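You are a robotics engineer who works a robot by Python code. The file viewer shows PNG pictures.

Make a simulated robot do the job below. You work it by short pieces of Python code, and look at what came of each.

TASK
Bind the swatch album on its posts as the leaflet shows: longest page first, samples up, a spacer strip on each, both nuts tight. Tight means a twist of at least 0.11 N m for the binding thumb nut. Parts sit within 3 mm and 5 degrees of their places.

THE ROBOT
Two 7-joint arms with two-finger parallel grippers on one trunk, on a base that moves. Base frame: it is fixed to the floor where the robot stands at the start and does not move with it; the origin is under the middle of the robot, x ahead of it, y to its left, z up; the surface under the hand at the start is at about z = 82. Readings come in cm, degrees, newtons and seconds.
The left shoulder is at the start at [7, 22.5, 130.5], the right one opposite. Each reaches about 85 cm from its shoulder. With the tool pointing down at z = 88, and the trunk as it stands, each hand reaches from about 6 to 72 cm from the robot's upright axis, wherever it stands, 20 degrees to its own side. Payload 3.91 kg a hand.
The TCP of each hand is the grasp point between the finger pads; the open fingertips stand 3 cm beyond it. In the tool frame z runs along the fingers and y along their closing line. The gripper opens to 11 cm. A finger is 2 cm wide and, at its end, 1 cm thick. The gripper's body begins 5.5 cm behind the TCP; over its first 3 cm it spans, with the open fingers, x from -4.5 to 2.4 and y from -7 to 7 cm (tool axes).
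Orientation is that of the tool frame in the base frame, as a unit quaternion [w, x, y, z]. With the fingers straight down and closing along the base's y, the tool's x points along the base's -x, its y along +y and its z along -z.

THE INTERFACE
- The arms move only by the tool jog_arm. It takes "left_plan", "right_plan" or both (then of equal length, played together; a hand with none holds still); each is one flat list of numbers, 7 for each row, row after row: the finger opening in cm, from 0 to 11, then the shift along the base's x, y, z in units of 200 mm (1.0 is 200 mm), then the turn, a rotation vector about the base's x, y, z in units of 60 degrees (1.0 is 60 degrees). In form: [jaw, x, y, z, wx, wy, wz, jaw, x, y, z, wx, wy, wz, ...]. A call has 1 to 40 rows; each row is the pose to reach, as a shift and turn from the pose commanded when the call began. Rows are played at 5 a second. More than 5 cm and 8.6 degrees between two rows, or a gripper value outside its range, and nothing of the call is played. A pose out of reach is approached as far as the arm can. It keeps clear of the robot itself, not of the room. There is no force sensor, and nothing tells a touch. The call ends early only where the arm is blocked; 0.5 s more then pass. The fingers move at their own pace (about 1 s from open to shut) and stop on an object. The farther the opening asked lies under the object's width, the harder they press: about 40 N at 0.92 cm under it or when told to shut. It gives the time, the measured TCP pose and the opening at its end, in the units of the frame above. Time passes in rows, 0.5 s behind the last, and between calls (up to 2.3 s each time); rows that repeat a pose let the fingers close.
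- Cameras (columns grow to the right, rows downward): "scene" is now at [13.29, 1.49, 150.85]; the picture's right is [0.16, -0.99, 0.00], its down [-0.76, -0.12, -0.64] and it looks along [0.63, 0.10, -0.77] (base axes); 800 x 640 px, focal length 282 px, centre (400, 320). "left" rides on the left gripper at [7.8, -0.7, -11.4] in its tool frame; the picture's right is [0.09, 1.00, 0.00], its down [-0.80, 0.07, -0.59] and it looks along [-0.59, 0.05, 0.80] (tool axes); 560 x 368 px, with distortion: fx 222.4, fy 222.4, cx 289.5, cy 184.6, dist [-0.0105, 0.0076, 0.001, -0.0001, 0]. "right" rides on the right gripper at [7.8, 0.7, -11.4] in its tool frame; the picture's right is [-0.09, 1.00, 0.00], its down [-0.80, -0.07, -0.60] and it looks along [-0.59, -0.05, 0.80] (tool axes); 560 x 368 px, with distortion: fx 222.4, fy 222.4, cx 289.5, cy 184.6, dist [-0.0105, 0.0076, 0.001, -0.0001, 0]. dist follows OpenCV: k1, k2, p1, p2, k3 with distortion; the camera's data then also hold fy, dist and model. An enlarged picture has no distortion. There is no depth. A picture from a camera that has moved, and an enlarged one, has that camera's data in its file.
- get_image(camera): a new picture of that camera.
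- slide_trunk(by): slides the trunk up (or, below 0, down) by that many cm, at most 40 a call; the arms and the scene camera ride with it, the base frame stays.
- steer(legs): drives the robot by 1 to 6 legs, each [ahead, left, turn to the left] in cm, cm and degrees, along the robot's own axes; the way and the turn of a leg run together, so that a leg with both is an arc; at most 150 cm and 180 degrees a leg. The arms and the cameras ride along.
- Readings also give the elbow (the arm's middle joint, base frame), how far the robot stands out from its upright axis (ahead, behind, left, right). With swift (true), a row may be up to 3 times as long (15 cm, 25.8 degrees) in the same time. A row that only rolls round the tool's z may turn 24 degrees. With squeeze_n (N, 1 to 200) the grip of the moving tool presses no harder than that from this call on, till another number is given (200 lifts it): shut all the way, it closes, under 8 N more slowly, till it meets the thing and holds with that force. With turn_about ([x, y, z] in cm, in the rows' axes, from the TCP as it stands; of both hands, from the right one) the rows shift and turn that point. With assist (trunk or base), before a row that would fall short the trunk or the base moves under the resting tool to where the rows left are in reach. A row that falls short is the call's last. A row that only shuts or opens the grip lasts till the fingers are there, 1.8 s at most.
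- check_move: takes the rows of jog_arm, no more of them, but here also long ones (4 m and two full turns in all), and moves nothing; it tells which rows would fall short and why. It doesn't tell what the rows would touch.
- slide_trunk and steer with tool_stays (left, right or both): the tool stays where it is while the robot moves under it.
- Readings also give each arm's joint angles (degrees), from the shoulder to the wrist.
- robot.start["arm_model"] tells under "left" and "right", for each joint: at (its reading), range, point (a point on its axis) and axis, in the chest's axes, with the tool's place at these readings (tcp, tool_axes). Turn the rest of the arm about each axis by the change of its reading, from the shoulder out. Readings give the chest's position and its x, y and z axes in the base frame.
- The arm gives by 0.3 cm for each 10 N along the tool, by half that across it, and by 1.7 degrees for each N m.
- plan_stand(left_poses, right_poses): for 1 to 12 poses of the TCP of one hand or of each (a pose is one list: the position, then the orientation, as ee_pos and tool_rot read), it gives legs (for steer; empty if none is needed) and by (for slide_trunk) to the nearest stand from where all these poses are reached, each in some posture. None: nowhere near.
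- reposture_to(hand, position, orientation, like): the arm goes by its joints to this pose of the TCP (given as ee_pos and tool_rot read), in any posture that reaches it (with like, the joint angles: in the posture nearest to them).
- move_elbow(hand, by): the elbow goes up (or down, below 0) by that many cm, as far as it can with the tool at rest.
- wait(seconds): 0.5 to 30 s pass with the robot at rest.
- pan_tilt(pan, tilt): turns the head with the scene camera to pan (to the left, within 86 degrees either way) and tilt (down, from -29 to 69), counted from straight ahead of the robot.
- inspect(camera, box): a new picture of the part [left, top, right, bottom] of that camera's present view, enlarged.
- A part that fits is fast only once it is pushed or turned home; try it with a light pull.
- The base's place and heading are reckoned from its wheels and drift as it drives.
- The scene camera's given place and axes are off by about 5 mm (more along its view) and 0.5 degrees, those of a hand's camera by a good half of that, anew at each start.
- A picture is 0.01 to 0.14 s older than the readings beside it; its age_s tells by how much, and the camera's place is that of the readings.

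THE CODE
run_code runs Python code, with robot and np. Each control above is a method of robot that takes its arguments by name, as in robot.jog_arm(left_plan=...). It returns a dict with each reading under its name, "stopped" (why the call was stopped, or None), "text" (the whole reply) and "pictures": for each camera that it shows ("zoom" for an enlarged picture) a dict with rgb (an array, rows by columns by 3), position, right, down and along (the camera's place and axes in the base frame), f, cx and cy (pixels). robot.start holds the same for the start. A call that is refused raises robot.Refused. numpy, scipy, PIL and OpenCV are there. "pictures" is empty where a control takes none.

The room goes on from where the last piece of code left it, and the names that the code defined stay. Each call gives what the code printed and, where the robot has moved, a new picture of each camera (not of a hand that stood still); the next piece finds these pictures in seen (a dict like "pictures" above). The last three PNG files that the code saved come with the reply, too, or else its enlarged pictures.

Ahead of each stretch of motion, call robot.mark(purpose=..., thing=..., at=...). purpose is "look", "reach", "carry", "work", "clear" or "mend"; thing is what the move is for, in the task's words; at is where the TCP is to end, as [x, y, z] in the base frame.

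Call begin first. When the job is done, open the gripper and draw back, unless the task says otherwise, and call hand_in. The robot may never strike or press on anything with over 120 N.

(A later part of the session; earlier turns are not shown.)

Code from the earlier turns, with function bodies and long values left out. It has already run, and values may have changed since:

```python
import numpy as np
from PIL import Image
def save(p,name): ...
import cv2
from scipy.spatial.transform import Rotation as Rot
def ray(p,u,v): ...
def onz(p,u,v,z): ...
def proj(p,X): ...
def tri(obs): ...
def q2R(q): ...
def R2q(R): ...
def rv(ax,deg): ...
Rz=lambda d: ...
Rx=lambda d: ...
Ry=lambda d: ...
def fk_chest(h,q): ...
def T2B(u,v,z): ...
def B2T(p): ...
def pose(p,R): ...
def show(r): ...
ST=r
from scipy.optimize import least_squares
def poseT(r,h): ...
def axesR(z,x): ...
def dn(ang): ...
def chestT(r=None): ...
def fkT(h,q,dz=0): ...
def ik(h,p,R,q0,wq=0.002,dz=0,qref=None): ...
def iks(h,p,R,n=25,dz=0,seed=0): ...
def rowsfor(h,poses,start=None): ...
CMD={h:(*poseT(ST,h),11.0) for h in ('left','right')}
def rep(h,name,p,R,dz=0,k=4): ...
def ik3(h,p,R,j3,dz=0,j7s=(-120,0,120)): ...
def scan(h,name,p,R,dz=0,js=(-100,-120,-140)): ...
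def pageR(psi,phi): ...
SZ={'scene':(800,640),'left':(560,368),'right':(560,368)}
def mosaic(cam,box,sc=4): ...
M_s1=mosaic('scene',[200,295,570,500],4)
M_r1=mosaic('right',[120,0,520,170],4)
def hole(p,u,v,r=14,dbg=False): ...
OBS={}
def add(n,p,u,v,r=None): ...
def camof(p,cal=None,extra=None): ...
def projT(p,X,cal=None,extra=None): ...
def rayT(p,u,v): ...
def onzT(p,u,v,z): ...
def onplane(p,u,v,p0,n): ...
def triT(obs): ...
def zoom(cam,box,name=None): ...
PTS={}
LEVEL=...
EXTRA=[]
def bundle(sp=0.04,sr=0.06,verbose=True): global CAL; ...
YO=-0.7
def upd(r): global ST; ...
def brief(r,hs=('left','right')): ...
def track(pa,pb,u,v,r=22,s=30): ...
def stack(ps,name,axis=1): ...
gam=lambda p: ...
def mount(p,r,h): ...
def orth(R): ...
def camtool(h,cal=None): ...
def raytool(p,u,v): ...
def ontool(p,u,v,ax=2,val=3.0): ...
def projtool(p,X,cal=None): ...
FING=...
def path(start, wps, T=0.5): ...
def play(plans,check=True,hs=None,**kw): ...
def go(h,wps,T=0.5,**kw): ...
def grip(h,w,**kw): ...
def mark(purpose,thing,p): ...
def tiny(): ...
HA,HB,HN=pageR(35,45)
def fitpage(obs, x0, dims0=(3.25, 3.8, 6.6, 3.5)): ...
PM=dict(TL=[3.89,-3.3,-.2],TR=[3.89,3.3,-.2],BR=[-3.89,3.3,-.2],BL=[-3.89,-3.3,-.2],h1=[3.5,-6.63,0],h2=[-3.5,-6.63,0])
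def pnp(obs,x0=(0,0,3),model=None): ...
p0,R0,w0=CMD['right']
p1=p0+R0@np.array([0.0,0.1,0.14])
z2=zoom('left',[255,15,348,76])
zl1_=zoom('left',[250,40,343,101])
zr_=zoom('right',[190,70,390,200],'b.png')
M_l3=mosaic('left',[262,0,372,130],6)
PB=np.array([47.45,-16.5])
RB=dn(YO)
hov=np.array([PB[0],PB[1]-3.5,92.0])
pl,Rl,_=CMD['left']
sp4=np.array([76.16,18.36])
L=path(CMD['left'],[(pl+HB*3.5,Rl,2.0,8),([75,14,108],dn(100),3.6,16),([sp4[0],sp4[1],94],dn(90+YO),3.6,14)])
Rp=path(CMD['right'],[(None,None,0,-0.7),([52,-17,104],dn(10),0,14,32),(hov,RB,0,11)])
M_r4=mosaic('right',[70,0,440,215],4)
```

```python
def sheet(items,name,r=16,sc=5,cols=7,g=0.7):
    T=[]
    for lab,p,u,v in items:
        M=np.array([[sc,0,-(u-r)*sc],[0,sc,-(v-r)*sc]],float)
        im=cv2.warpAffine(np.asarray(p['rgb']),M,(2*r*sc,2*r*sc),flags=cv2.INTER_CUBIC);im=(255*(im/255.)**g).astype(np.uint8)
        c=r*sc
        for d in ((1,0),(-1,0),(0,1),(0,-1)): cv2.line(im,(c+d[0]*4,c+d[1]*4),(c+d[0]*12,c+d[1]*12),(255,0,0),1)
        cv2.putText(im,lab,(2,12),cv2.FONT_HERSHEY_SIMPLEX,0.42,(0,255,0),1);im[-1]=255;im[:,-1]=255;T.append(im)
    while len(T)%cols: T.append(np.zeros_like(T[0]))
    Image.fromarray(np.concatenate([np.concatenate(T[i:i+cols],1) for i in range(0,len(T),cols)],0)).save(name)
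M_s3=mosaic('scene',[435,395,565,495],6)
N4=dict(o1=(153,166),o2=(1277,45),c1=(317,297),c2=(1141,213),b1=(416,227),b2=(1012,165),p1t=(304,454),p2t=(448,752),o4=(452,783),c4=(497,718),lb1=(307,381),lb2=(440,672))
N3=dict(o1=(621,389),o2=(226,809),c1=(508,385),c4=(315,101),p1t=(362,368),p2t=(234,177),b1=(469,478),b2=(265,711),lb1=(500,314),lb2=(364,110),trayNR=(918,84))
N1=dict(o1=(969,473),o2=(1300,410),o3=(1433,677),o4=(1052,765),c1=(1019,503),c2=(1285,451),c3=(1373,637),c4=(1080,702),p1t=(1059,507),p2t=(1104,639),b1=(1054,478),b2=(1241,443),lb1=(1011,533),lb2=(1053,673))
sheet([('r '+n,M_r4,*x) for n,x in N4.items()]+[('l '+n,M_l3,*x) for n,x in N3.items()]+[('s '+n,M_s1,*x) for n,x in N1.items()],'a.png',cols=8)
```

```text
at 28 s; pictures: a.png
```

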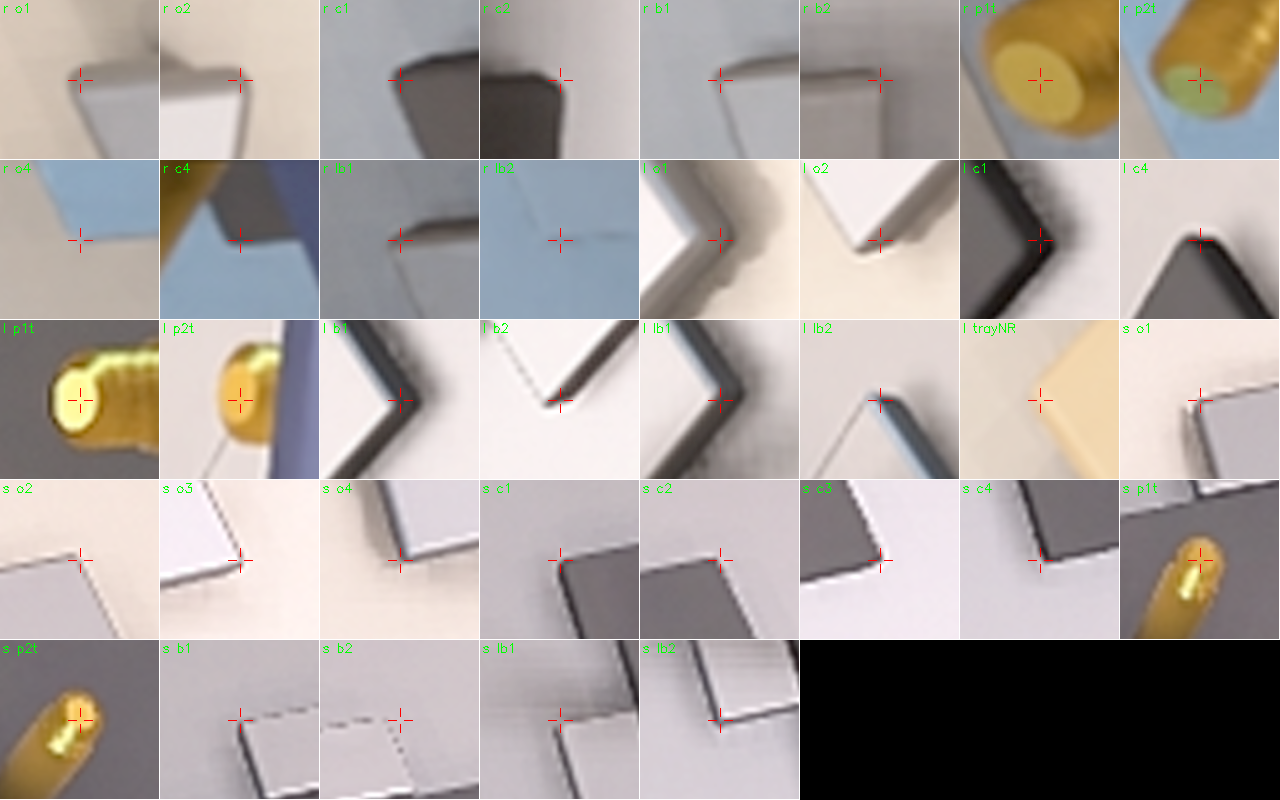

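```python
N4=dict(o1=(152.4,168.6),o2=(1277.6,47.4),c1=(315.6,297),c2=(1141.4,213.8),b1=(415.4,228),b2=(1012,166.2),p1t=(303.6,454.6),p2t=(447.2,754),o4=(450.4,783),c4=(493.4,718.2),lb1=(305.4,382.2),lb2=(437.6,672.2))
N3=dict(o1=(616.4,388.2),o2=(221.6,811),c1=(507.6,385),c4=(312.2,100.2),p1t=(361.4,368),p2t=(233.6,176.6),b1=(468.4,478),b2=(262.2,712),lb1=(499.8,313.2),lb2=(362.4,109.2))
N1=dict(o1=(968.8,473),o2=(1299.4,409),o3=(1433.4,677.6),o4=(1053.6,764.2),c1=(1019.2,503.4),c2=(1284.2,450.6),c3=(1373.2,637),c4=(1081.6,702),p1t=(1059.4,505.8),p2t=(1104,637.6),b1=(1054.2,478),b2=(1238.6,442.6),lb1=(1010.4,534.2),lb2=(1053.4,672.8))
for n in N1: OBS[n]=[o for o in OBS.get(n,[]) if o[0] is M_r1 and n in ('o2','o3','c2','c3','p1t')]
for P_,N in ((M_r4,N4),(M_l3,N3),(M_s1,N1)):
    for n,x in N.items(): add(n,P_,*x)
add('trayNR',M_l3,917.6,83)
M_l4=mosaic('left',[60,0,460,215],4)
for n in ['s1L','s2L','s3L','s4L','s1R','s2R','s3R','s4R','puh','thL','orhR']:
    uv=projT(M_l4,PTS[n])[0]
    if n in ('s1R',): continue
    try: add(n,M_l4,*uv,r=20 if n[-1]=='L' and n[0]=='s' or n=='puh' else 15)
    except Exception as e: print(n,e)
LEVEL[:]=[['s1L','s1R','s2L','s2R','s3L','s3R','s4L','s4R'],['o1','o2','o3','o4'],['c1','c2','c3','c4'],['trayNR','trayFR'],['yh','bh','gh'],['p1t','p2t'],['b1','b2','lb1','lb2']]
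def fingres(cal,X):
    return np.concatenate([(projtool(p,[0.96*sx,5.6*sy,2.97],cal)[0]-(u,v))/p['f']/0.003 for p,u,v,sx,sy in FING])
EXTRA[:]=[fingres]
bundle(sp=0.07,sr=0.12)
sheet([(n,M_l4,*[o for o in OBS[n] if o[0] is M_l4][0][1:]) for n in OBS if any(o[0] is M_l4 for o in OBS[n])],'a.png',r=30,sc=2,cols=10)
```

```text
cost 54.40334950626289 n 429 {'scene': array([0.07, 0.2 , 0.16, 0.02, 0.08, 0.4 ]), 'left': array([-0.07, -0.04,  0.16, -0.06,  0.08, -0.05]), 'right': array([-0.03, -0.11, -0.26,  0.16, -0.2 ,  0.19])}
scene [ 30.2   13.28 150.82] [-0.   -0.01  0.02 -0.    0.   -0.  ]
left [ 51.3   44.77 129.14] [ 0.03  0.    0.05 -0.04  0.05 -0.06]
right [ 52.17   5.49 130.75] [ 0.06 -0.07  0.04  0.14  0.03 -0.06]
left [ 70.37  54.64 116.39] [-0.01  0.04 -0.08  0.01 -0.07  0.06]
right [ 51.88   5.46 130.73] [ 0.    0.01 -0.02 -0.04  0.02  0.01]
scene [ 30.13  13.21 151.08] [ 0.    0.01 -0.02  0.   -0.    0.03]
left [ 71.3   35.82 105.24] [ 0.    0.01 -0.02 -0.01  0.1  -0.04]
left [ 67.85  19.06 122.37] [-0.02  0.01  0.04 -0.01 -0.07  0.05]
right [ 57.42 -13.13 103.15] [ 0.06  0.    0.   -0.02  0.04  0.05]
s1L [88.32 21.19 83.74] [0.06 0.1  0.22 0.05 0.1  0.04 0.07]
s1R [88.2  14.2  83.74] [0.06 0.13 0.21 0.05 0.1  0.05]
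s2L [84.13 21.25 83.74] [0.06 0.1  0.21 0.04 0.07 0.06 0.07]
s2R [83.99 14.27 83.74] [0.05 0.11 0.21 0.06 0.08 0.05 0.07]
s3L [80.5  21.52 83.74] [0.04 0.11 0.2  0.05 0.08 0.04 0.05]
s3R [80.44 14.55 83.73] [0.06 0.18 0.16 0.06 0.11 0.06 0.22]
s4L [76.11 21.98 83.74] [0.05 0.1  0.2  0.05 0.06 0.01 0.06]
s4R [75.99 14.97 83.74] [0.05 0.1  0.2  0.04 0.05 0.04 0.06]
puh [62.07 23.95 84.12] [0.04 0.11 0.16 0.02 0.04]
orhR [57.98 13.39 84.21] [0.09 0.17 0.03 0.06]
thL [74.03 12.1  84.66] [0.04 0.19 0.07 0.03 0.08]
thR [74.4   5.14 84.15] [0.01 0.12 0.13 0.02]
smpNL [61.75 20.59 84.75] [0.03 0.11 0.14 0.07 0.04]
smpFL [68.34 20.22 84.73] [0.03 0.16 0.12 0.11 0.11 0.03]
trayNR [55.84  2.81 82.46] [0.11 0.16 0.03 0.11]
trayFR [90.85  2.17 82.45] [0.04 0.07 0.17 0.07]
o1 [55.41 -6.28 82.44] [0.02 0.05 0.06]
c1 [52.91 -8.59 82.8 ] [0.03 0.06 0.09]
o2 [ 55.12 -28.16  82.44] [0.12 0.07 0.07 0.02]
c2 [ 52.7  -25.77  82.81] [0.14 0.09 0.08]
c3 [ 41.78 -25.61  82.81] [0.08 0.08]
o3 [ 39.28 -27.98  82.44] [0.09 0.09]
p1t [50.94 -9.67 87.12] [0.13 0.05 0.08 0.04]
leafbase [53.54  3.53 81.91] [0.1  0.14 0.06]
yh [70.02 42.82 91.79] [0.05 0.06 0.06 0.02]
bh [77.36 43.67 91.79] [0.03 0.03 0.02]
gh [84.49 42.33 91.79] [0.03 0.08 0.05]
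kh [88.4  40.98 91.92] [0.03 0.06 0.03 0.01]
rackFR [89.67 26.2  84.6 ] [0.09 0.24 0.1  0.1 ]
dh [86.29  9.77 82.96] [0.02 0.02 0.01]
o4 [39.55 -6.04 82.44] [0.04 0.04]
c4 [42.01 -8.45 82.81] [0.05 0.01 0.06]
p2t [43.96 -9.59 87.12] [0.02 0.02 0.04]
b1 [ 53.92 -11.2   82.8 ] [0.02 0.05 0.07]
b2 [ 53.77 -23.19  82.8 ] [0.05 0.02 0.07]
lb1 [51.29 -7.55 82.8 ] [0.02 0.02 0.04]
lb2 [43.65 -7.46 82.79] [0.02 0.04 0.05]
at 28 s; pictures: a.png
```

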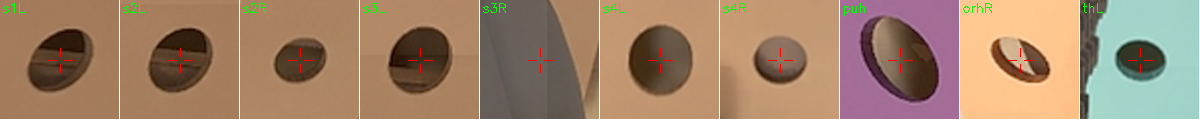

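```python
OBS['s3R']=[o for o in OBS['s3R'] if o[0] is not M_l4]
bundle(sp=0.07,sr=0.12,verbose=False)
JIG={n:PTS[n].copy() for n in N1}
def toolpose(obs,h,model=None,prior=None,wp=0.3,wr=0.3):
    model=model or JIG
    p0,R0=prior if prior is not None else poseT(ST,h)
    def f(x):
        R=Rot.from_rotvec(np.radians(x[3:])).as_matrix()@R0;P=p0+x[:3]
        return np.concatenate([(projtool(p,R.T@(np.array(model[n])-P))[0]-(u,v))/p['f']/0.001 for p,n,u,v in obs]+[x[:3]/wp,x[3:]/wr])
    s=least_squares(f,np.zeros(6),loss='soft_l1',f_scale=2);x=s.x;P=p0+x[:3];R=Rot.from_rotvec(np.radians(x[3:])).as_matrix()@R0
    print('tool by jig',P,'minus cmd',P-CMD[h][0],np.degrees(Rot.from_matrix(R@CMD[h][1].T).as_rotvec()),'res',np.abs(s.fun[:-6]).max().round(1))
    return P,R
Pa,Ra=toolpose([(M_r4,n,*x) for n,x in N4.items()],'right')
h1=hole(M_r4,468,469,24);print(h1)
pg=dict(TL=(655.5,431.5),TR=(1070.5,392.5),BR=(1056,774),BL=(744,797),h1=h1)
tp_,Rp_=pnp([(M_r4,n,*x) for n,x in pg.items()])
for n in ('h1','h2'): print(n,Pa+Ra@(tp_+Rp_@np.array(PM[n])))
print('hole direct',ontool(M_r4,*h1,2,(tp_+Rp_@np.array(PM['h1']))[2]),tp_+Rp_@np.array(PM['h1']))
print(JIG['p1t'],JIG['p2t'])
zh=zoom('right',[135,85,228,146],'b.png')
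sheet([(n,M_r4,*x) for n,x in pg.items()],'a.png',r=28,sc=4,cols=5)
```

```text
cost 29.053388960668446 n 427 {'scene': array([0.08, 0.2 , 0.16, 0.01, 0.07, 0.41]), 'left': array([-0.07, -0.05,  0.16, -0.06,  0.06, -0.06]), 'right': array([-0.04, -0.11, -0.26,  0.16, -0.18,  0.19])}
tool by jig [ 47.28 -19.95  91.81] minus cmd [-0.17  0.05 -0.19] [-0.15  0.45  0.26] res 0.7
(468.2325498575499, 469.2648385565052)
pose in tool [0.08 0.01 3.07] deg [ 0.01  0.92 -0.02] res 0.5
h1 [ 50.88 -13.37  88.76]
h2 [ 43.88 -13.32  88.7 ]
hole direct [ 3.58 -6.61  3.01] [ 3.58 -6.62  3.01]
[50.94 -9.66 87.13] [43.96 -9.58 87.13]
at 28 s; pictures: b.png, a.png
```

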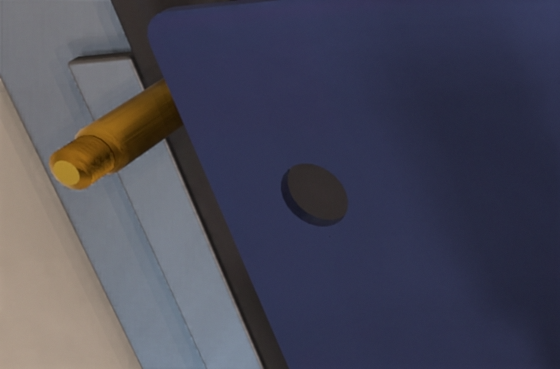

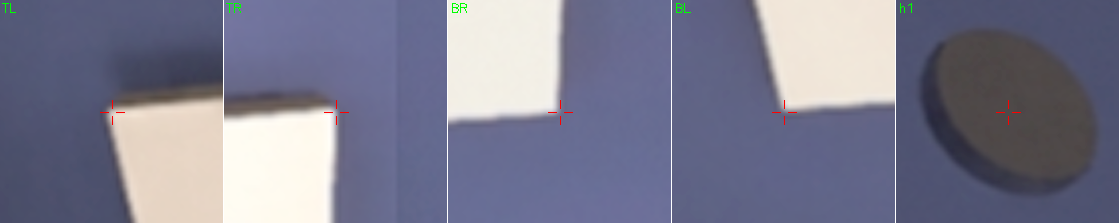

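```python
pt=Ra.T@(JIG['p1t']-Pa);ax=Ra.T@np.array([0,0,1.])
def dax(p,u,v):
    o,d=raytool(p,u,v);nn=np.cross(d,ax);nn/=np.linalg.norm(nn);s_=np.linalg.lstsq(np.c_[d,-ax],pt-o,rcond=None)[0];return round(float((pt-o)@nn),3),round(float(s_[1]),2)
im=np.asarray(zh['rgb']).astype(float);m=((im[...,0]-im[...,2])>35)&(im[...,2]<75);m[:,200:]=0
m=cv2.morphologyEx(m.astype(np.uint8),cv2.MORPH_CLOSE,np.ones((5,5)));c=max(cv2.findContours(m,cv2.RETR_EXTERNAL,cv2.CHAIN_APPROX_NONE)[0],key=len)[:,0]
D=np.array([dax(zh,*x) for x in c])
for lo in np.arange(-1.8,0.1,0.1):
    k=(D[:,1]>=lo)&(D[:,1]<lo+0.1)
    if k.any(): print(round(lo,1),D[k,0].min(),D[k,0].max(),round(D[k,0].max()-D[k,0].min(),3))
E=np.array([ontool(zh,u,v,2,3.01) for u,v in [(281,186),(304,163),(348,201),(325,226)]]);print(E,E[:,:2].max(0)-E[:,:2].min(0));tiny()
```

```text
-1.8 -0.289 0.223 0.512
-1.7 -0.292 0.235 0.527
-1.6 -0.29 0.247 0.537
-1.5 -0.291 0.264 0.555
-1.4 -0.29 0.266 0.556
-1.3 -0.293 0.269 0.562
-1.2 -0.296 0.274 0.57
-1.1 -0.291 0.285 0.576
-1.0 -0.29 0.287 0.577
-0.9 -0.285 0.289 0.574
-0.8 -0.275 0.288 0.563
-0.7 -0.259 0.266 0.525
-0.6 -0.246 0.249 0.495
-0.5 -0.241 0.246 0.487
-0.4 -0.24 0.247 0.487
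-0.3 -0.242 0.244 0.486
-0.2 -0.243 0.245 0.488
-0.1 -0.242 0.245 0.487
0.0 -0.221 0.218 0.439
[[ 3.7  -6.94  3.01]
 [ 3.93 -6.59  3.01]
 [ 3.47 -6.26  3.01]
 [ 3.22 -6.62  3.01]] [0.71 0.68]
at 28 s; pictures: t.png
```

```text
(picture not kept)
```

```python
POSTC=(JIG['p1t']+JIG['p2t'])/2;POSTD=(JIG['p1t']-JIG['p2t']);POSTD[2]=0;POSTD/=np.linalg.norm(POSTD)
def aim(h,Pa,Ra,H1,H2,nrm,z,level=True):
    # H1 (far) and H2 (near) hole centres and the upward normal, in the tool frame; z: height of the part's top face
    d=(H1-H2)/np.linalg.norm(H1-H2);nrm=np.array(nrm,float)
    if not level: nrm=Ra.T@np.array([0,0,1.])
    Ft=axesR(nrm,d);Fw=axesR([0,0,1],POSTD);Rd_=Fw@Ft.T
    Pd=np.array([POSTC[0],POSTC[1],z])-Rd_@((H1+H2)/2)
    pc,Rc,_=CMD[h]
    return pc+(Pd-Pa),Rd_@Ra.T@Rc
H1=tp_+Rp_@np.array(PM['h1']);H2=tp_+Rp_@np.array(PM['h2']);NP=-Rp_[:,2]
p1,R1=aim('right',Pa,Ra,H1,H2,NP,87.65);print(p1,np.degrees(Rot.from_matrix(R1@CMD['right'][1].T).as_rotvec()))
mark('carry','blue page (longest)',p1-[0,0,4.5])
go('right',[(p1+[0,0,0.5],R1,0,6),(p1,R1,0,2)],T=0.4)
M=mosaic('right',[70,0,340,130],4);save(M,'a.png');zh=zoom('right',[140,88,233,149],'b.png');zs=zoom('scene',[435,400,535,480],'c.png')
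```

```text
[ 47.52 -16.28  90.91] [ 0.14  0.47 -0.24]
t 29.4 stopped None
right T [ 47.49 -16.46  90.99] err [-0.03 -0.17  0.08] rot err [-0.21  0.11 -0.01] w 6.51 q [  92.   42. -121.  116.  -63.  -11.  -38.] elb [ 33. -37. 131.]
chest [ 18.98  12.13 131.01]
at 29 s; pictures: scene, right, a.png, b.png, c.png
```

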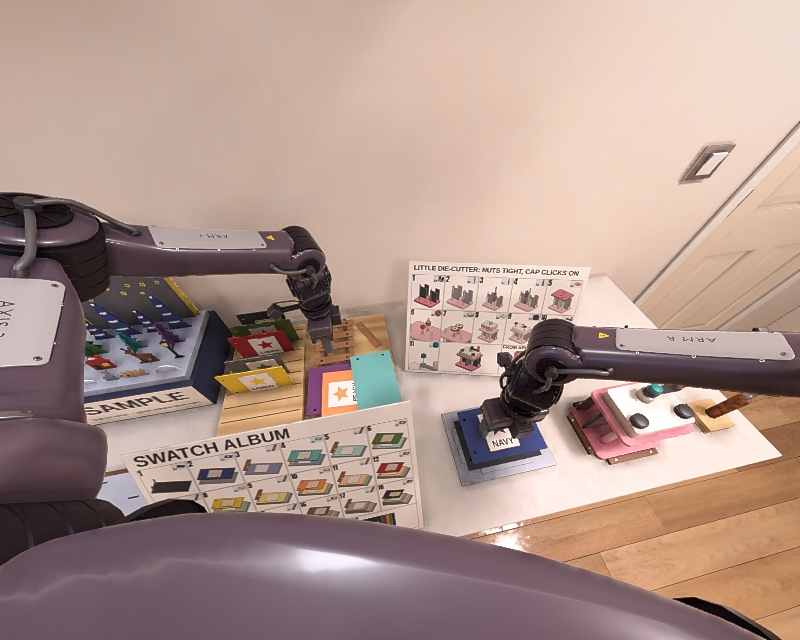

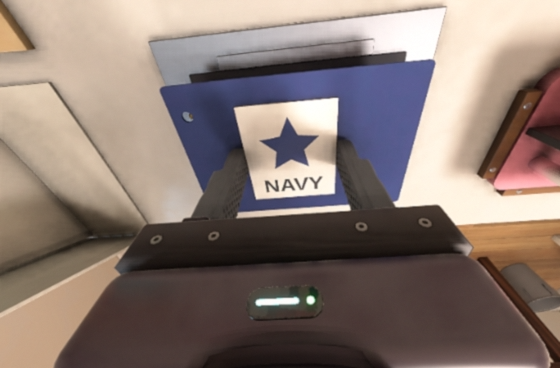

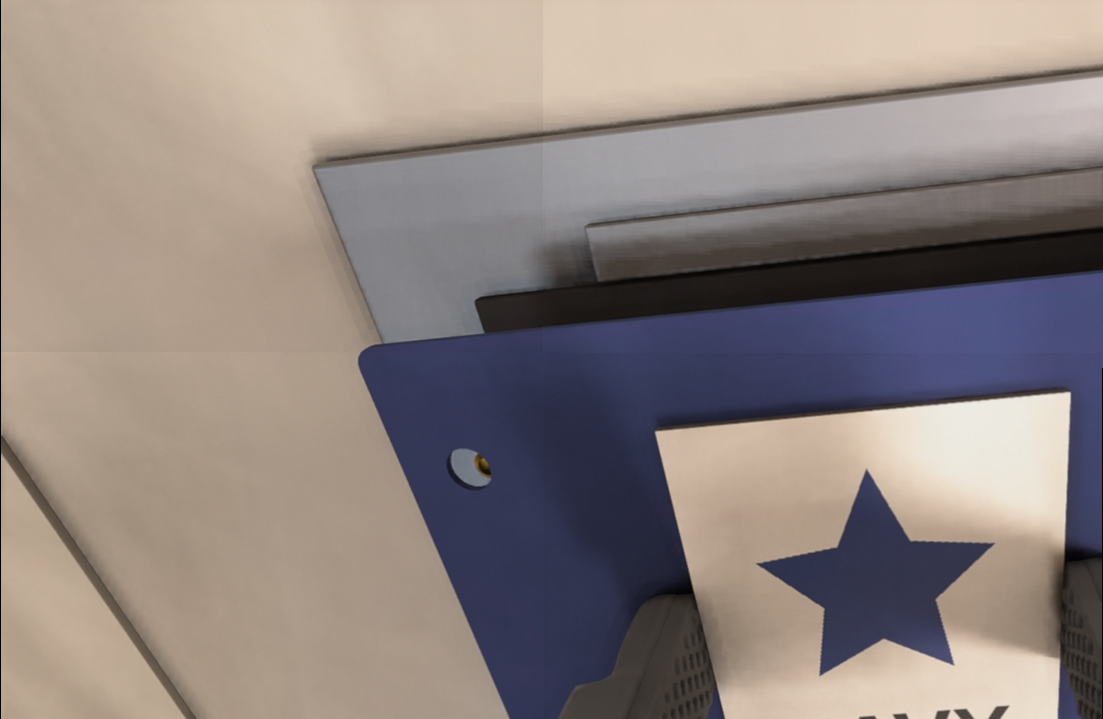

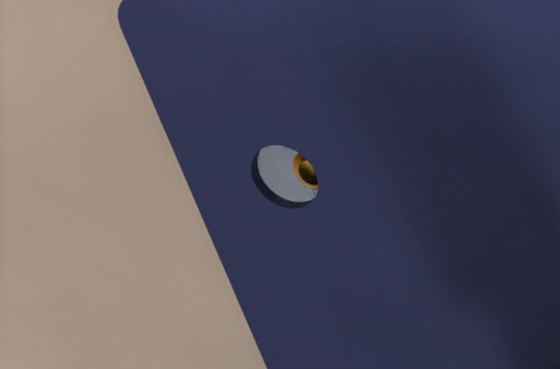

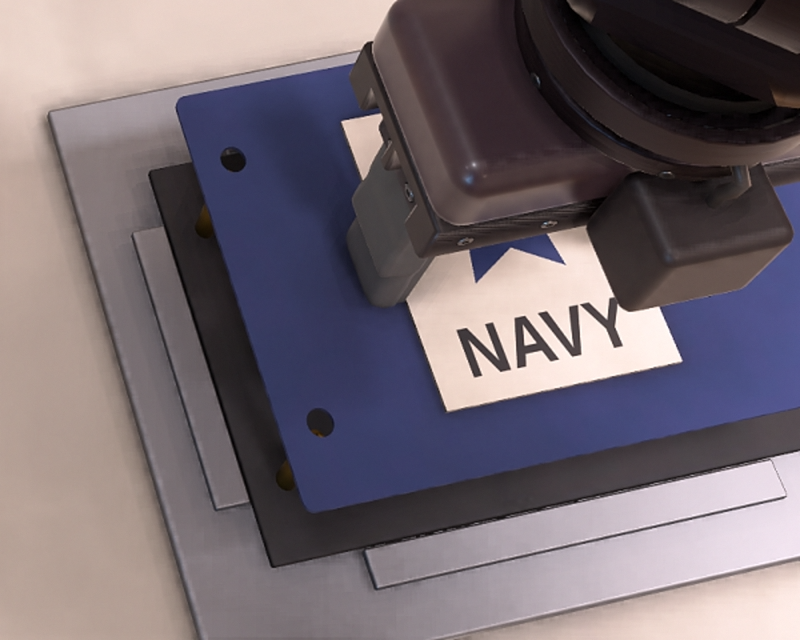

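```python
def zoomat(cam,u,v,sc=4):
    W,H=SZ[cam];tw,th=W/sc,H/sc;l=min(max(0,u-tw/2),W-tw);t=min(max(0,v-th/2),H-th)
    return zoom(cam,[round(l),round(t),round(l)+round(tw),round(t)+round(th)])
def rawtool(h,X): return projtool(dict(cam=h,f=222.4,cx=289.5,cy=184.6),X)[0]
def rawscene(X):
    p=dict(robot.get_image(camera='scene')['pictures']['scene']);p['cam']='scene';return projT(p,X)[0]
REF=(M_r4,Pa.copy(),Ra.copy(),dict(N4))
def jigtrack(h,names=('o1','o2','b1','b2'),r=26,s=22,show='j.png',ref=None):
    Mr,Pq,Rq,Nq=ref or REF;P,R=CMD[h][:2];out=[];items=[]
    for n in names:
        X=JIG[n];uv=rawtool(h,R.T@(X-P))
        if not(5<uv[0]<555 and 4<uv[1]<205): continue
        z=zoomat(h,*uv);Q=np.array([X+d for d in ([.5,.5,0],[.5,-.5,0],[-.5,-.5,0],[-.5,.5,0],[0,0,0])])
        a=projtool(Mr,(Q-Pq)@Rq);a+=np.array(Nq[n])-a[4];b=projtool(z,(Q-P)@R);c=b[4].copy()
        Hm=cv2.getPerspectiveTransform(np.float32(a[:4]),np.float32(b[:4]-c+r))
        def ed(im):
            g=np.log(cv2.GaussianBlur(cv2.cvtColor(np.asarray(im),cv2.COLOR_RGB2GRAY).astype(np.float32),(0,0),1.2)+20)
            return g-cv2.GaussianBlur(g,(0,0),4)
        tm=cv2.warpPerspective(ed(Mr['rgb']),Hm,(2*r+1,2*r+1))
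        sub=cv2.getRectSubPix(ed(z['rgb']),(2*(r+s)+1,2*(r+s)+1),(float(c[0]),float(c[1])))
        cc=cv2.matchTemplate(sub,tm,cv2.TM_CCOEFF_NORMED);j,i=np.unravel_index(cc.argmax(),cc.shape)
        if min(i,j)==0 or max(i,j)==2*s: print(n,'lost');continue
        sx=.5*(cc[j,i-1]-cc[j,i+1])/(cc[j,i-1]-2*cc[j,i]+cc[j,i+1]);sy=.5*(cc[j-1,i]-cc[j+1,i])/(cc[j-1,i]-2*cc[j,i]+cc[j+1,i])
        u,v=c[0]+i-s+sx,c[1]+j-s+sy;items.append(('%s %.2f'%(n,cc.max()),z,u,v))
        if cc.max()>0.5: out.append((z,n,u,v))
    if show: sheet(items,show,r=16,sc=4,cols=max(1,len(items)))
    return out
ob=jigtrack('right',('o1','o2','b1','b2','c1','c2'))
Pa,Ra=toolpose(ob,'right')
print('holes minus posts',Pa+Ra@H1-JIG['p1t'],Pa+Ra@H2-JIG['p2t'],'tip predicted at',projtool(zh,Ra.T@(JIG['p1t']-Pa)))
```

```text
tool by jig [ 47.53 -16.29  90.98] minus cmd [ 0.01 -0.    0.08] [-0.18  0.15  0.01] res 1.3
holes minus posts [ 0.23 -0.07  0.8 ] [ 0.22 -0.04  0.76] tip predicted at [[310.68 172.72]]
at 29 s; pictures: j.png
```

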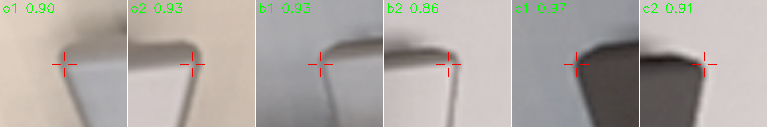

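```python
p1,R1=aim('right',Pa,Ra,H1,H2,NP,87.47);print(p1-CMD['right'][0])
pc=CMD['right'][0]
play({'right':[(np.r_[p1[:2],(pc[2]+p1[2])/2],R1,0),(p1,R1,0)]},check=False)
ob=jigtrack('right',('o1','o2','b1','b2','c1','c2'))
Pa,Ra=toolpose(ob,'right')
zh=zoom('right',[140,88,233,149],'b.png')
print('holes minus posts',Pa+Ra@H1-JIG['p1t'],Pa+Ra@H2-JIG['p2t'],'tip predicted at',projtool(zh,Ra.T@(JIG['p1t']-Pa)))
```

```text
[-0.18  0.05 -0.45]
t 30.1 stopped None
right T [ 47.21 -16.21  90.46] err [-0.13  0.03 -0.  ] rot err [-0.21  0.38 -0.26] w 6.51 q [  91.   42. -121.  116.  -62.  -11.  -39.] elb [ 33. -37. 131.]
chest [ 18.98  12.13 131.01]
tool by jig [ 47.29 -16.2   90.58] minus cmd [-0.05  0.03  0.11] [-0.14  0.4  -0.24] res 1.5
holes minus posts [-0.03  0.02  0.37] [-0.05  0.05  0.4 ] tip predicted at [[296.01 162.02]]
at 30 s; pictures: scene, right, j.png, b.png
```

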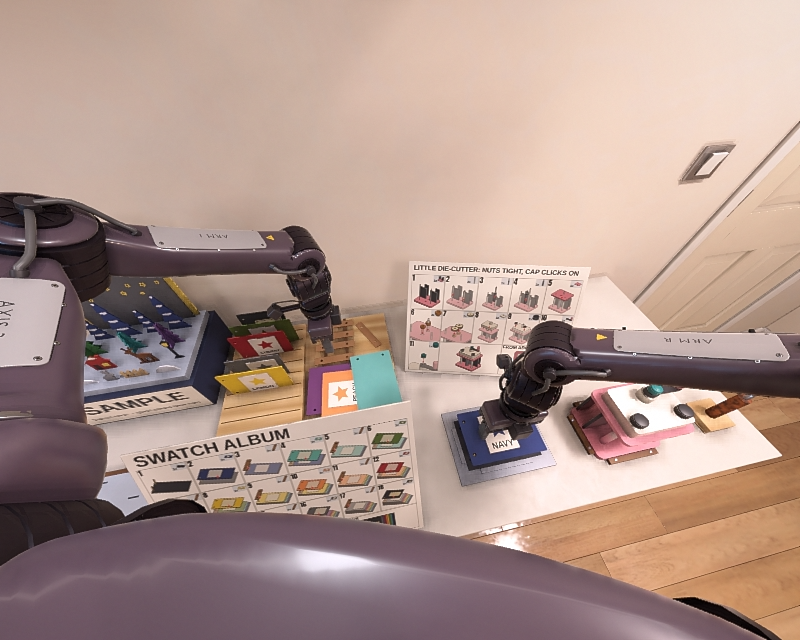

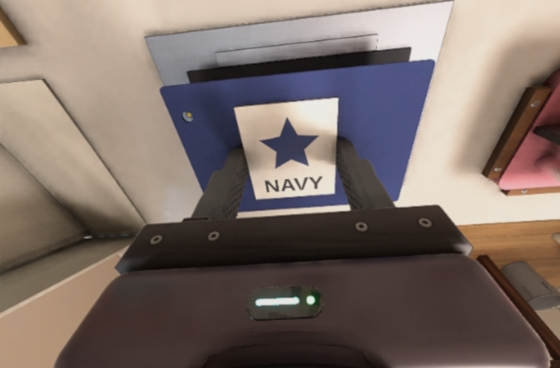

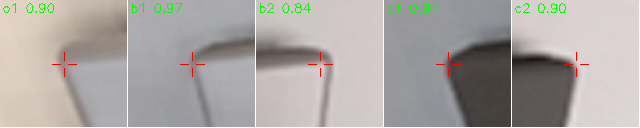

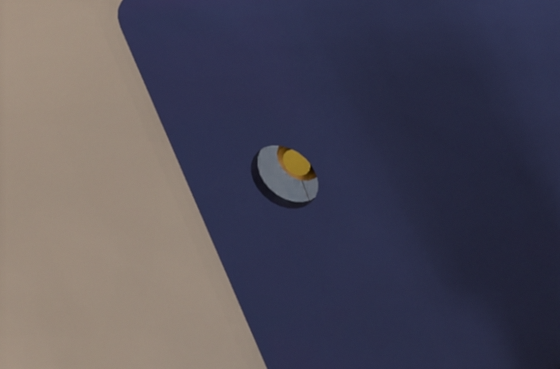

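```python
pc,Rc,_=CMD['right']
go('right',[(pc+[0.03,-0.03,-0.3],None,0,1.5),(pc+[0.03,-0.03,-1.6],None,0,1.8)],T=0.3)
ob=jigtrack('right',('o1','o2','b1','b2','c1','c2'),show=None)
Pa,Ra=toolpose(ob,'right')
zh=zoom('right',[140,88,233,149],'b.png');zs=zoom('scene',[435,400,535,480],'c.png')
print('holes minus posts',Pa+Ra@H1-JIG['p1t'],Pa+Ra@H2-JIG['p2t'],'tip predicted at',projtool(zh,Ra.T@(JIG['p1t']-Pa)))
```

```text
t 32.1 stopped None
right T [ 47.24 -16.42  88.77] err [-0.12 -0.16 -0.09] rot err [-0.21  0.38 -0.26] w 6.51 q [  89.   41. -122.  113.  -61.  -12.  -40.] elb [ 33. -37. 129.]
chest [ 18.98  12.13 131.02]
tool by jig [ 47.32 -16.19  88.83] minus cmd [-0.04  0.07 -0.03] [-0.14  0.4  -0.21] res 1.1
holes minus posts [-0.    0.03 -1.38] [-0.01  0.06 -1.35] tip predicted at [[237.15 225.82]]
at 32 s; pictures: scene, right, b.png, c.png
```

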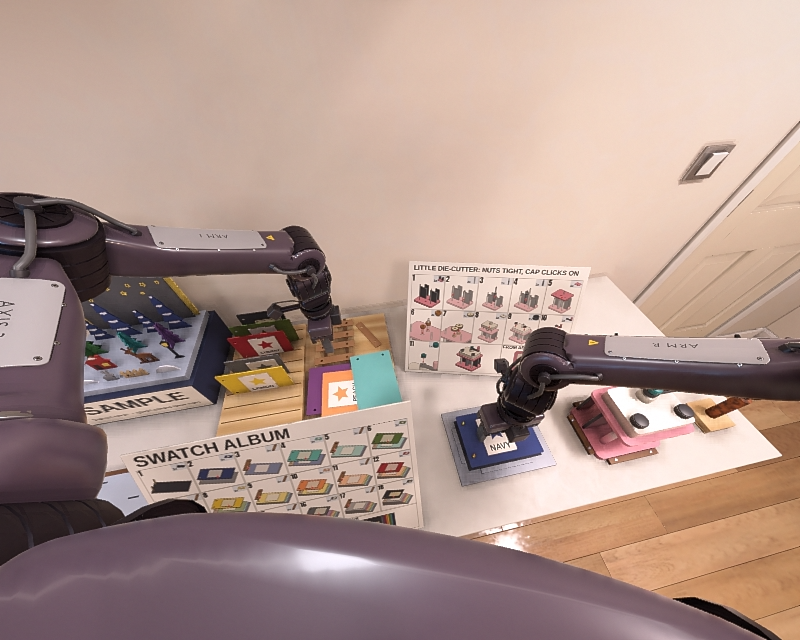

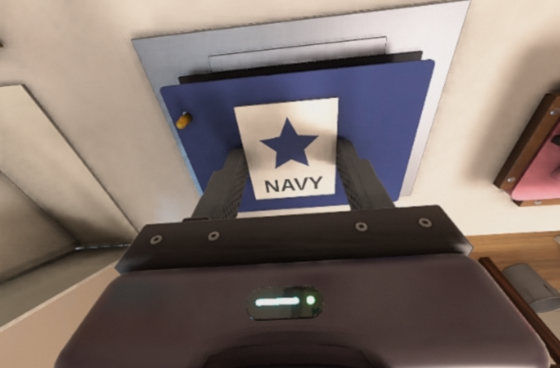

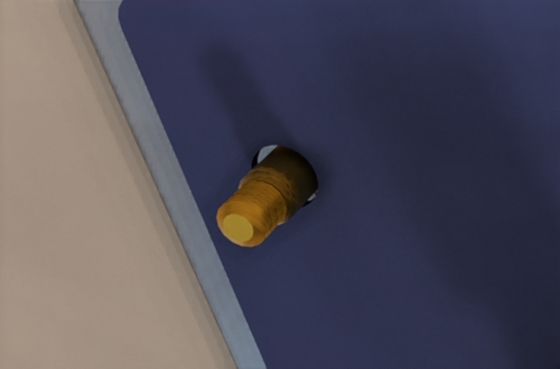

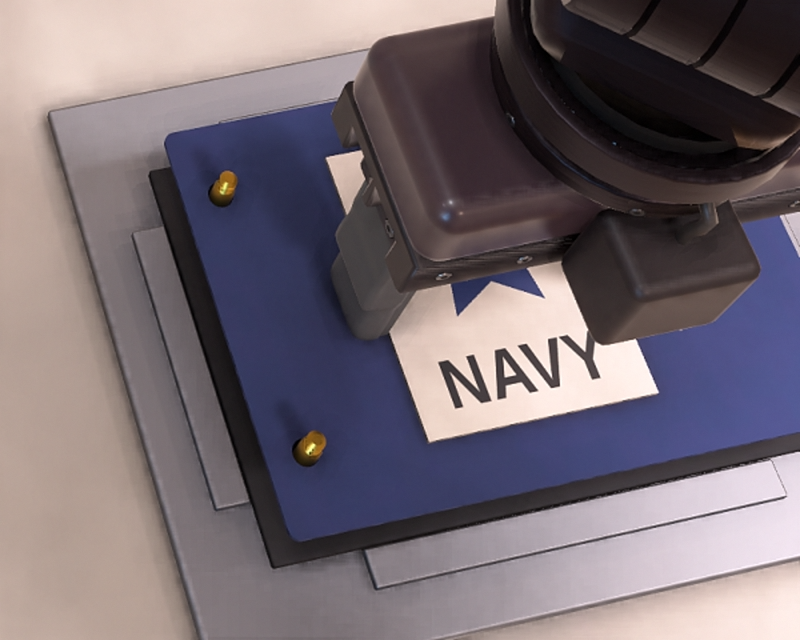

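```python
pc,Rc,_=CMD['right']
pd_=pc+[0,-0.03,-2.66]
go('right',[(pd_,None,0,3.0)],T=0.4)
mark('clear','blue page (longest)',[47,-31,104])
grip('right',7.6)
sp=(PTS['s1L']+PTS['s1R'])/2;d_=PTS['s1L']-PTS['s1R'];ang=np.degrees(np.arctan2(d_[1],d_[0]));print(sp,ang)
PARK=np.array([47,-31,104.])
Rp=path(CMD['right'],[(pd_+[0,0,6],None,7.6,10),(pd_+[0,-4,14],None,8,16),(PARK,None,8,16)])
L=path(CMD['left'],[(np.r_[sp[:2],89.0],dn(ang),3.3,10)])
play({'right':Rp,'left':L})
M=mosaic('left',[180,30,400,215],4);save(M,'a.png');zs=zoom('scene',[435,400,565,504],'c.png')
```

```text
t 33.8 stopped None
right T [ 47.21 -16.31  86.15] err [-0.16 -0.01 -0.05] rot err [-0.21  0.38 -0.26] w 6.51 q [  86.   39. -123.  110.  -58.  -14.  -42.] elb [ 34. -36. 128.]
chest [ 18.98  12.14 131.02]
t 34.6 stopped None
right T [ 47.22 -16.3   86.2 ] err [-0.15 -0.   -0.  ] rot err [-0.21  0.5  -0.26] w 7.63 q [  86.   39. -123.  110.  -58.  -14.  -42.] elb [ 34. -36. 128.]
chest [ 18.98  12.14 131.02]
[88.25 17.7  83.76] 88.99106429042817
t 38.1 stopped None
right T [ 46.93 -31.14 103.92] err [-0.07 -0.14 -0.08] rot err [-0.12  0.15 -0.14] w 7.93 q [ 116.   65. -122.  115.  -78.    6.  -62.] elb [ 21. -41. 136.]
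left T [88.19 17.81 88.88] err [-0.06  0.12 -0.12] rot err [ 0.02  0.32 -0.11] w 3.26 q [  84.   18. -129.   36.  -58.   28.   48.] elb [ 62.  28. 127.]
chest [ 19.09  11.96 131.3 ]
at 38 s; pictures: scene, right, left, a.png, c.png
```

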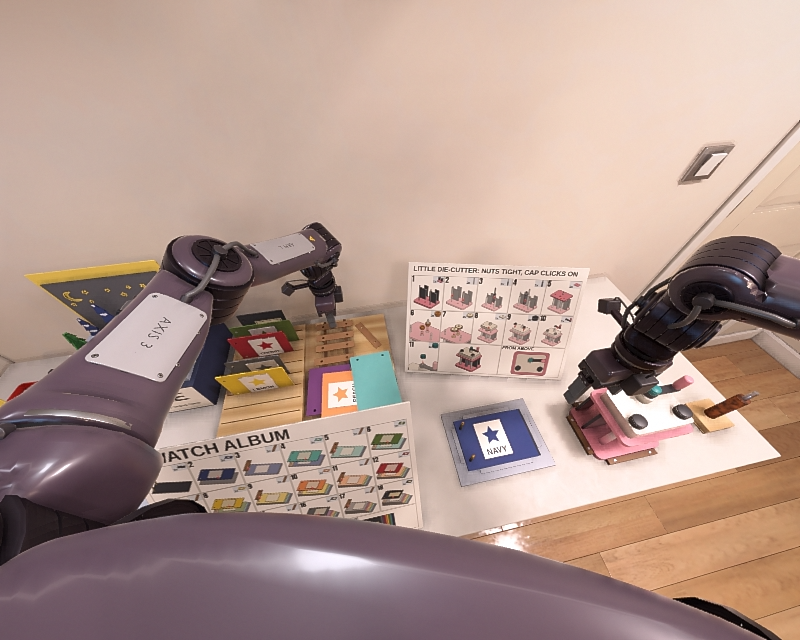

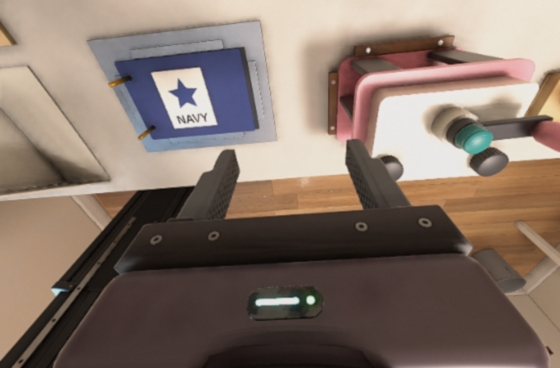

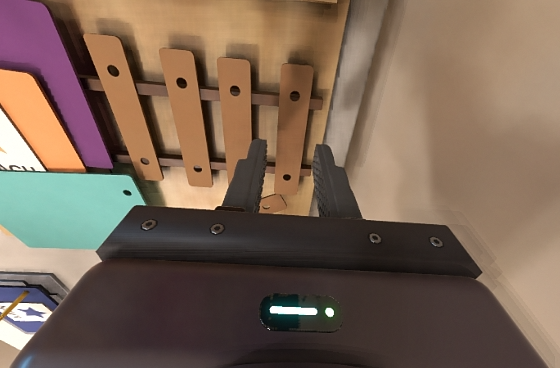

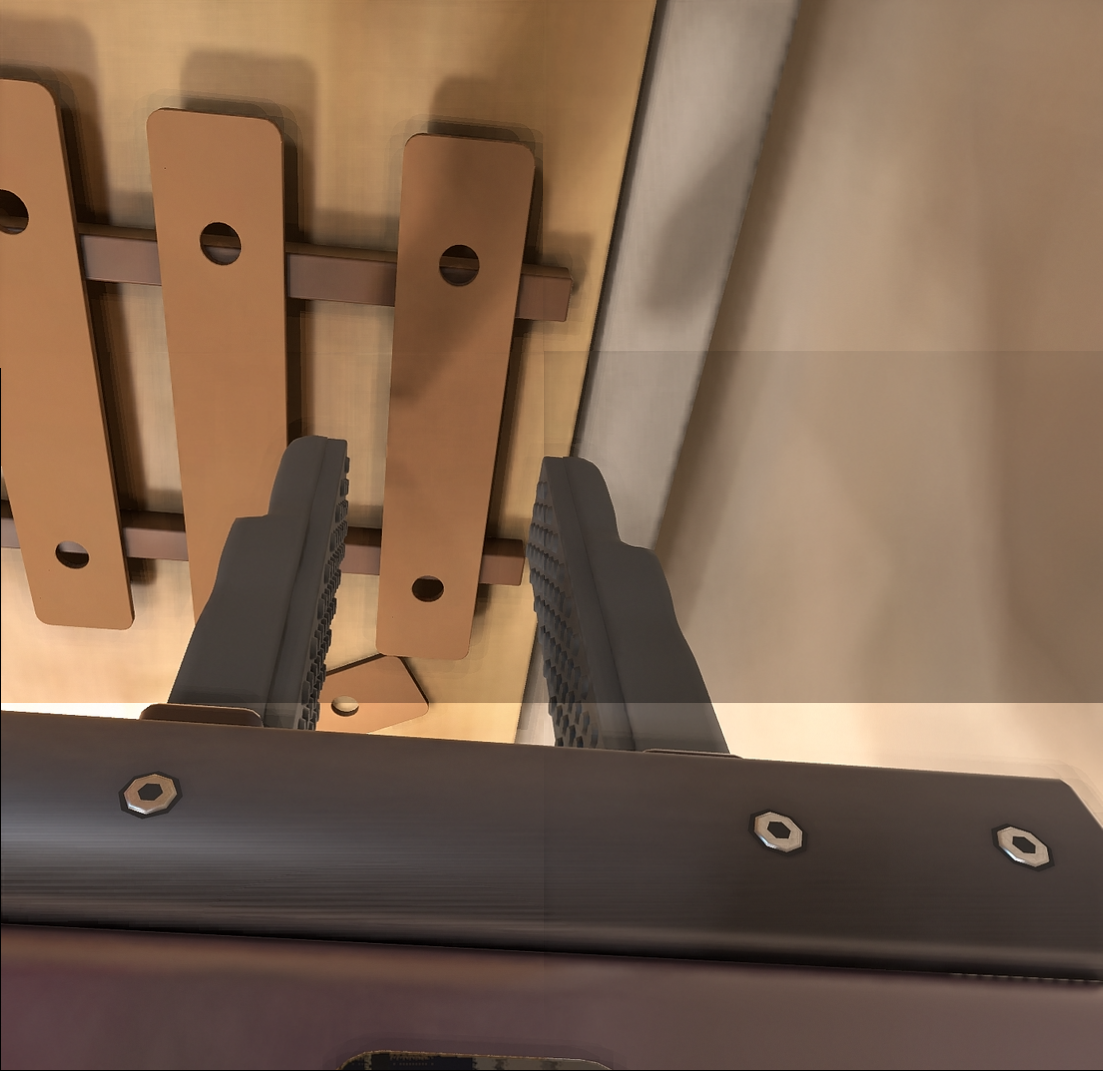

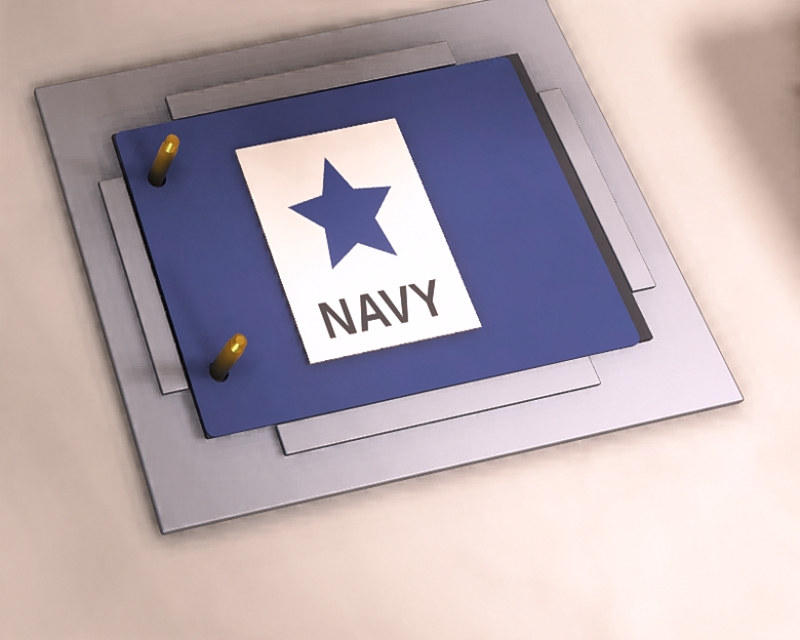

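```python
def twoholes(p1,a,p2,b,dz=0.0):
    # holes 7 cm apart on a plane normal to the tool's z (far hole a, near hole b)
    z=5.
    for i in range(6):
        A=ontool(p1,*a,2,z);B=ontool(p2,*b,2,z+dz);o=camtool(p1['cam'])[0][2];z=o+(z-o)*7.0/np.linalg.norm(A-B)
    return A,B
A,B=twoholes(M,hole(M,459,265,22),M,hole(M,428,588,16));print(A,B)
print('width',ontool(M,398,260,2,A[2]),ontool(M,523,270,2,A[2]))
print('wall',onzT(M,797,0,82),onzT(M,668,540,82),'tray edge',onzT(M,655,0,82.45))
print('rail ends',ontool(seen['left']|{'cam':'left'},481,272,0,2.4),ontool(seen['left']|{'cam':'left'},97,251,0,2.4),ontool(seen['left']|{'cam':'left'},447,225,2,-5.5),ontool(seen['left']|{'cam':'left'},135,206,2,-5.5))
tiny()
```

```text
[3.48 0.01 5.11] [-3.52  0.03  5.11]
width [ 3.48 -1.07  5.11] [3.5  1.16 5.11]
wall [93.72 25.48 82.  ] [93.93 14.85 82.  ] tray edge [91.25 25.32 82.45]
rail ends [ 2.4   5.31 -7.58] [ 2.4  -5.39 -7.56] [ 2.17  5.64 -5.5 ] [ 2.12 -5.61 -5.5 ]
at 38 s; pictures: t.png
```

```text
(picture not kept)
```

```python
zw=zoom('scene',[600,250,800,410],'a.png');zw2=zoom('left',[380,130,560,330],'b.png')
```

```text
at 38 s; pictures: a.png, b.png
```

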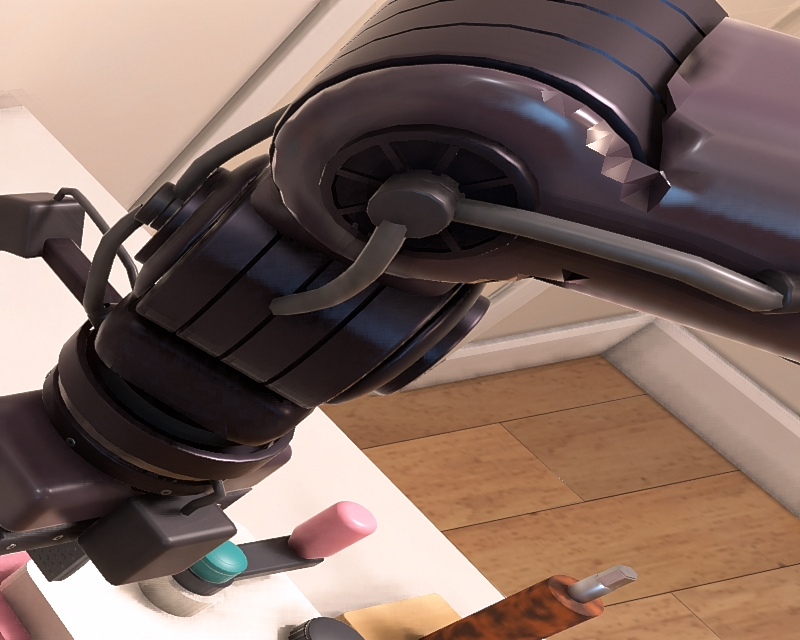

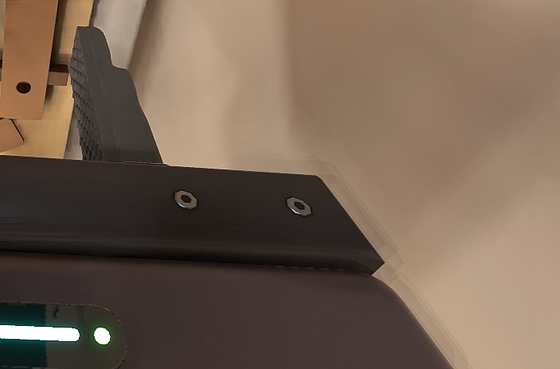

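```python
print(onzT(zw,598,354,0),onzT(zw,385,395,0),'table back corner',onzT(zw,22,93,82))
sp_=dict(seen['scene']);sp_['cam']='scene'
print([onzT(M_s1,u,v,82) for u,v in [(370,88),(825,38)]])
tiny()
```

```text
[  91.16 -236.69    0.  ] [  91.54 -195.93    0.  ] table back corner [ 93.75 -80.94  82.  ]
[array([95.19, 31.02, 82.  ]), array([93.08, -5.58, 82.  ])]
at 38 s; pictures: t.png
```

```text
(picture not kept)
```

```python
pc,Rc,_=CMD['left']
g=pc+Rc@np.array([-0.02,0.02,2.56])
mark('reach','spacer strip',g)
r=go('left',[(g,None,3.2,4)],T=0.4)
if r:
    grip('left',0,squeeze_n=15)
    zl=zoom('left',[220,90,370,208],'a.png')
```

```text
t 39.8 stopped None
left T [88.2  17.77 86.36] err [-0.07  0.1  -0.08] rot err [-0.01 -0.16 -0.11] w 3.26 q [  80.   15. -131.   30.  -56.   30.   48.] elb [ 62.  27. 125.]
chest [ 19.09  11.96 131.3 ]
t 41.7 stopped None
left T [88.32 17.67 86.38] err [ 0.06 -0.   -0.06] rot err [ 0.07 -0.09 -0.43] w 2.17 q [  80.   14. -131.   29.  -56.   31.   47.] elb [ 62.  27. 125.]
chest [ 19.08  11.99 131.3 ]
at 42 s; pictures: scene, left, a.png
```

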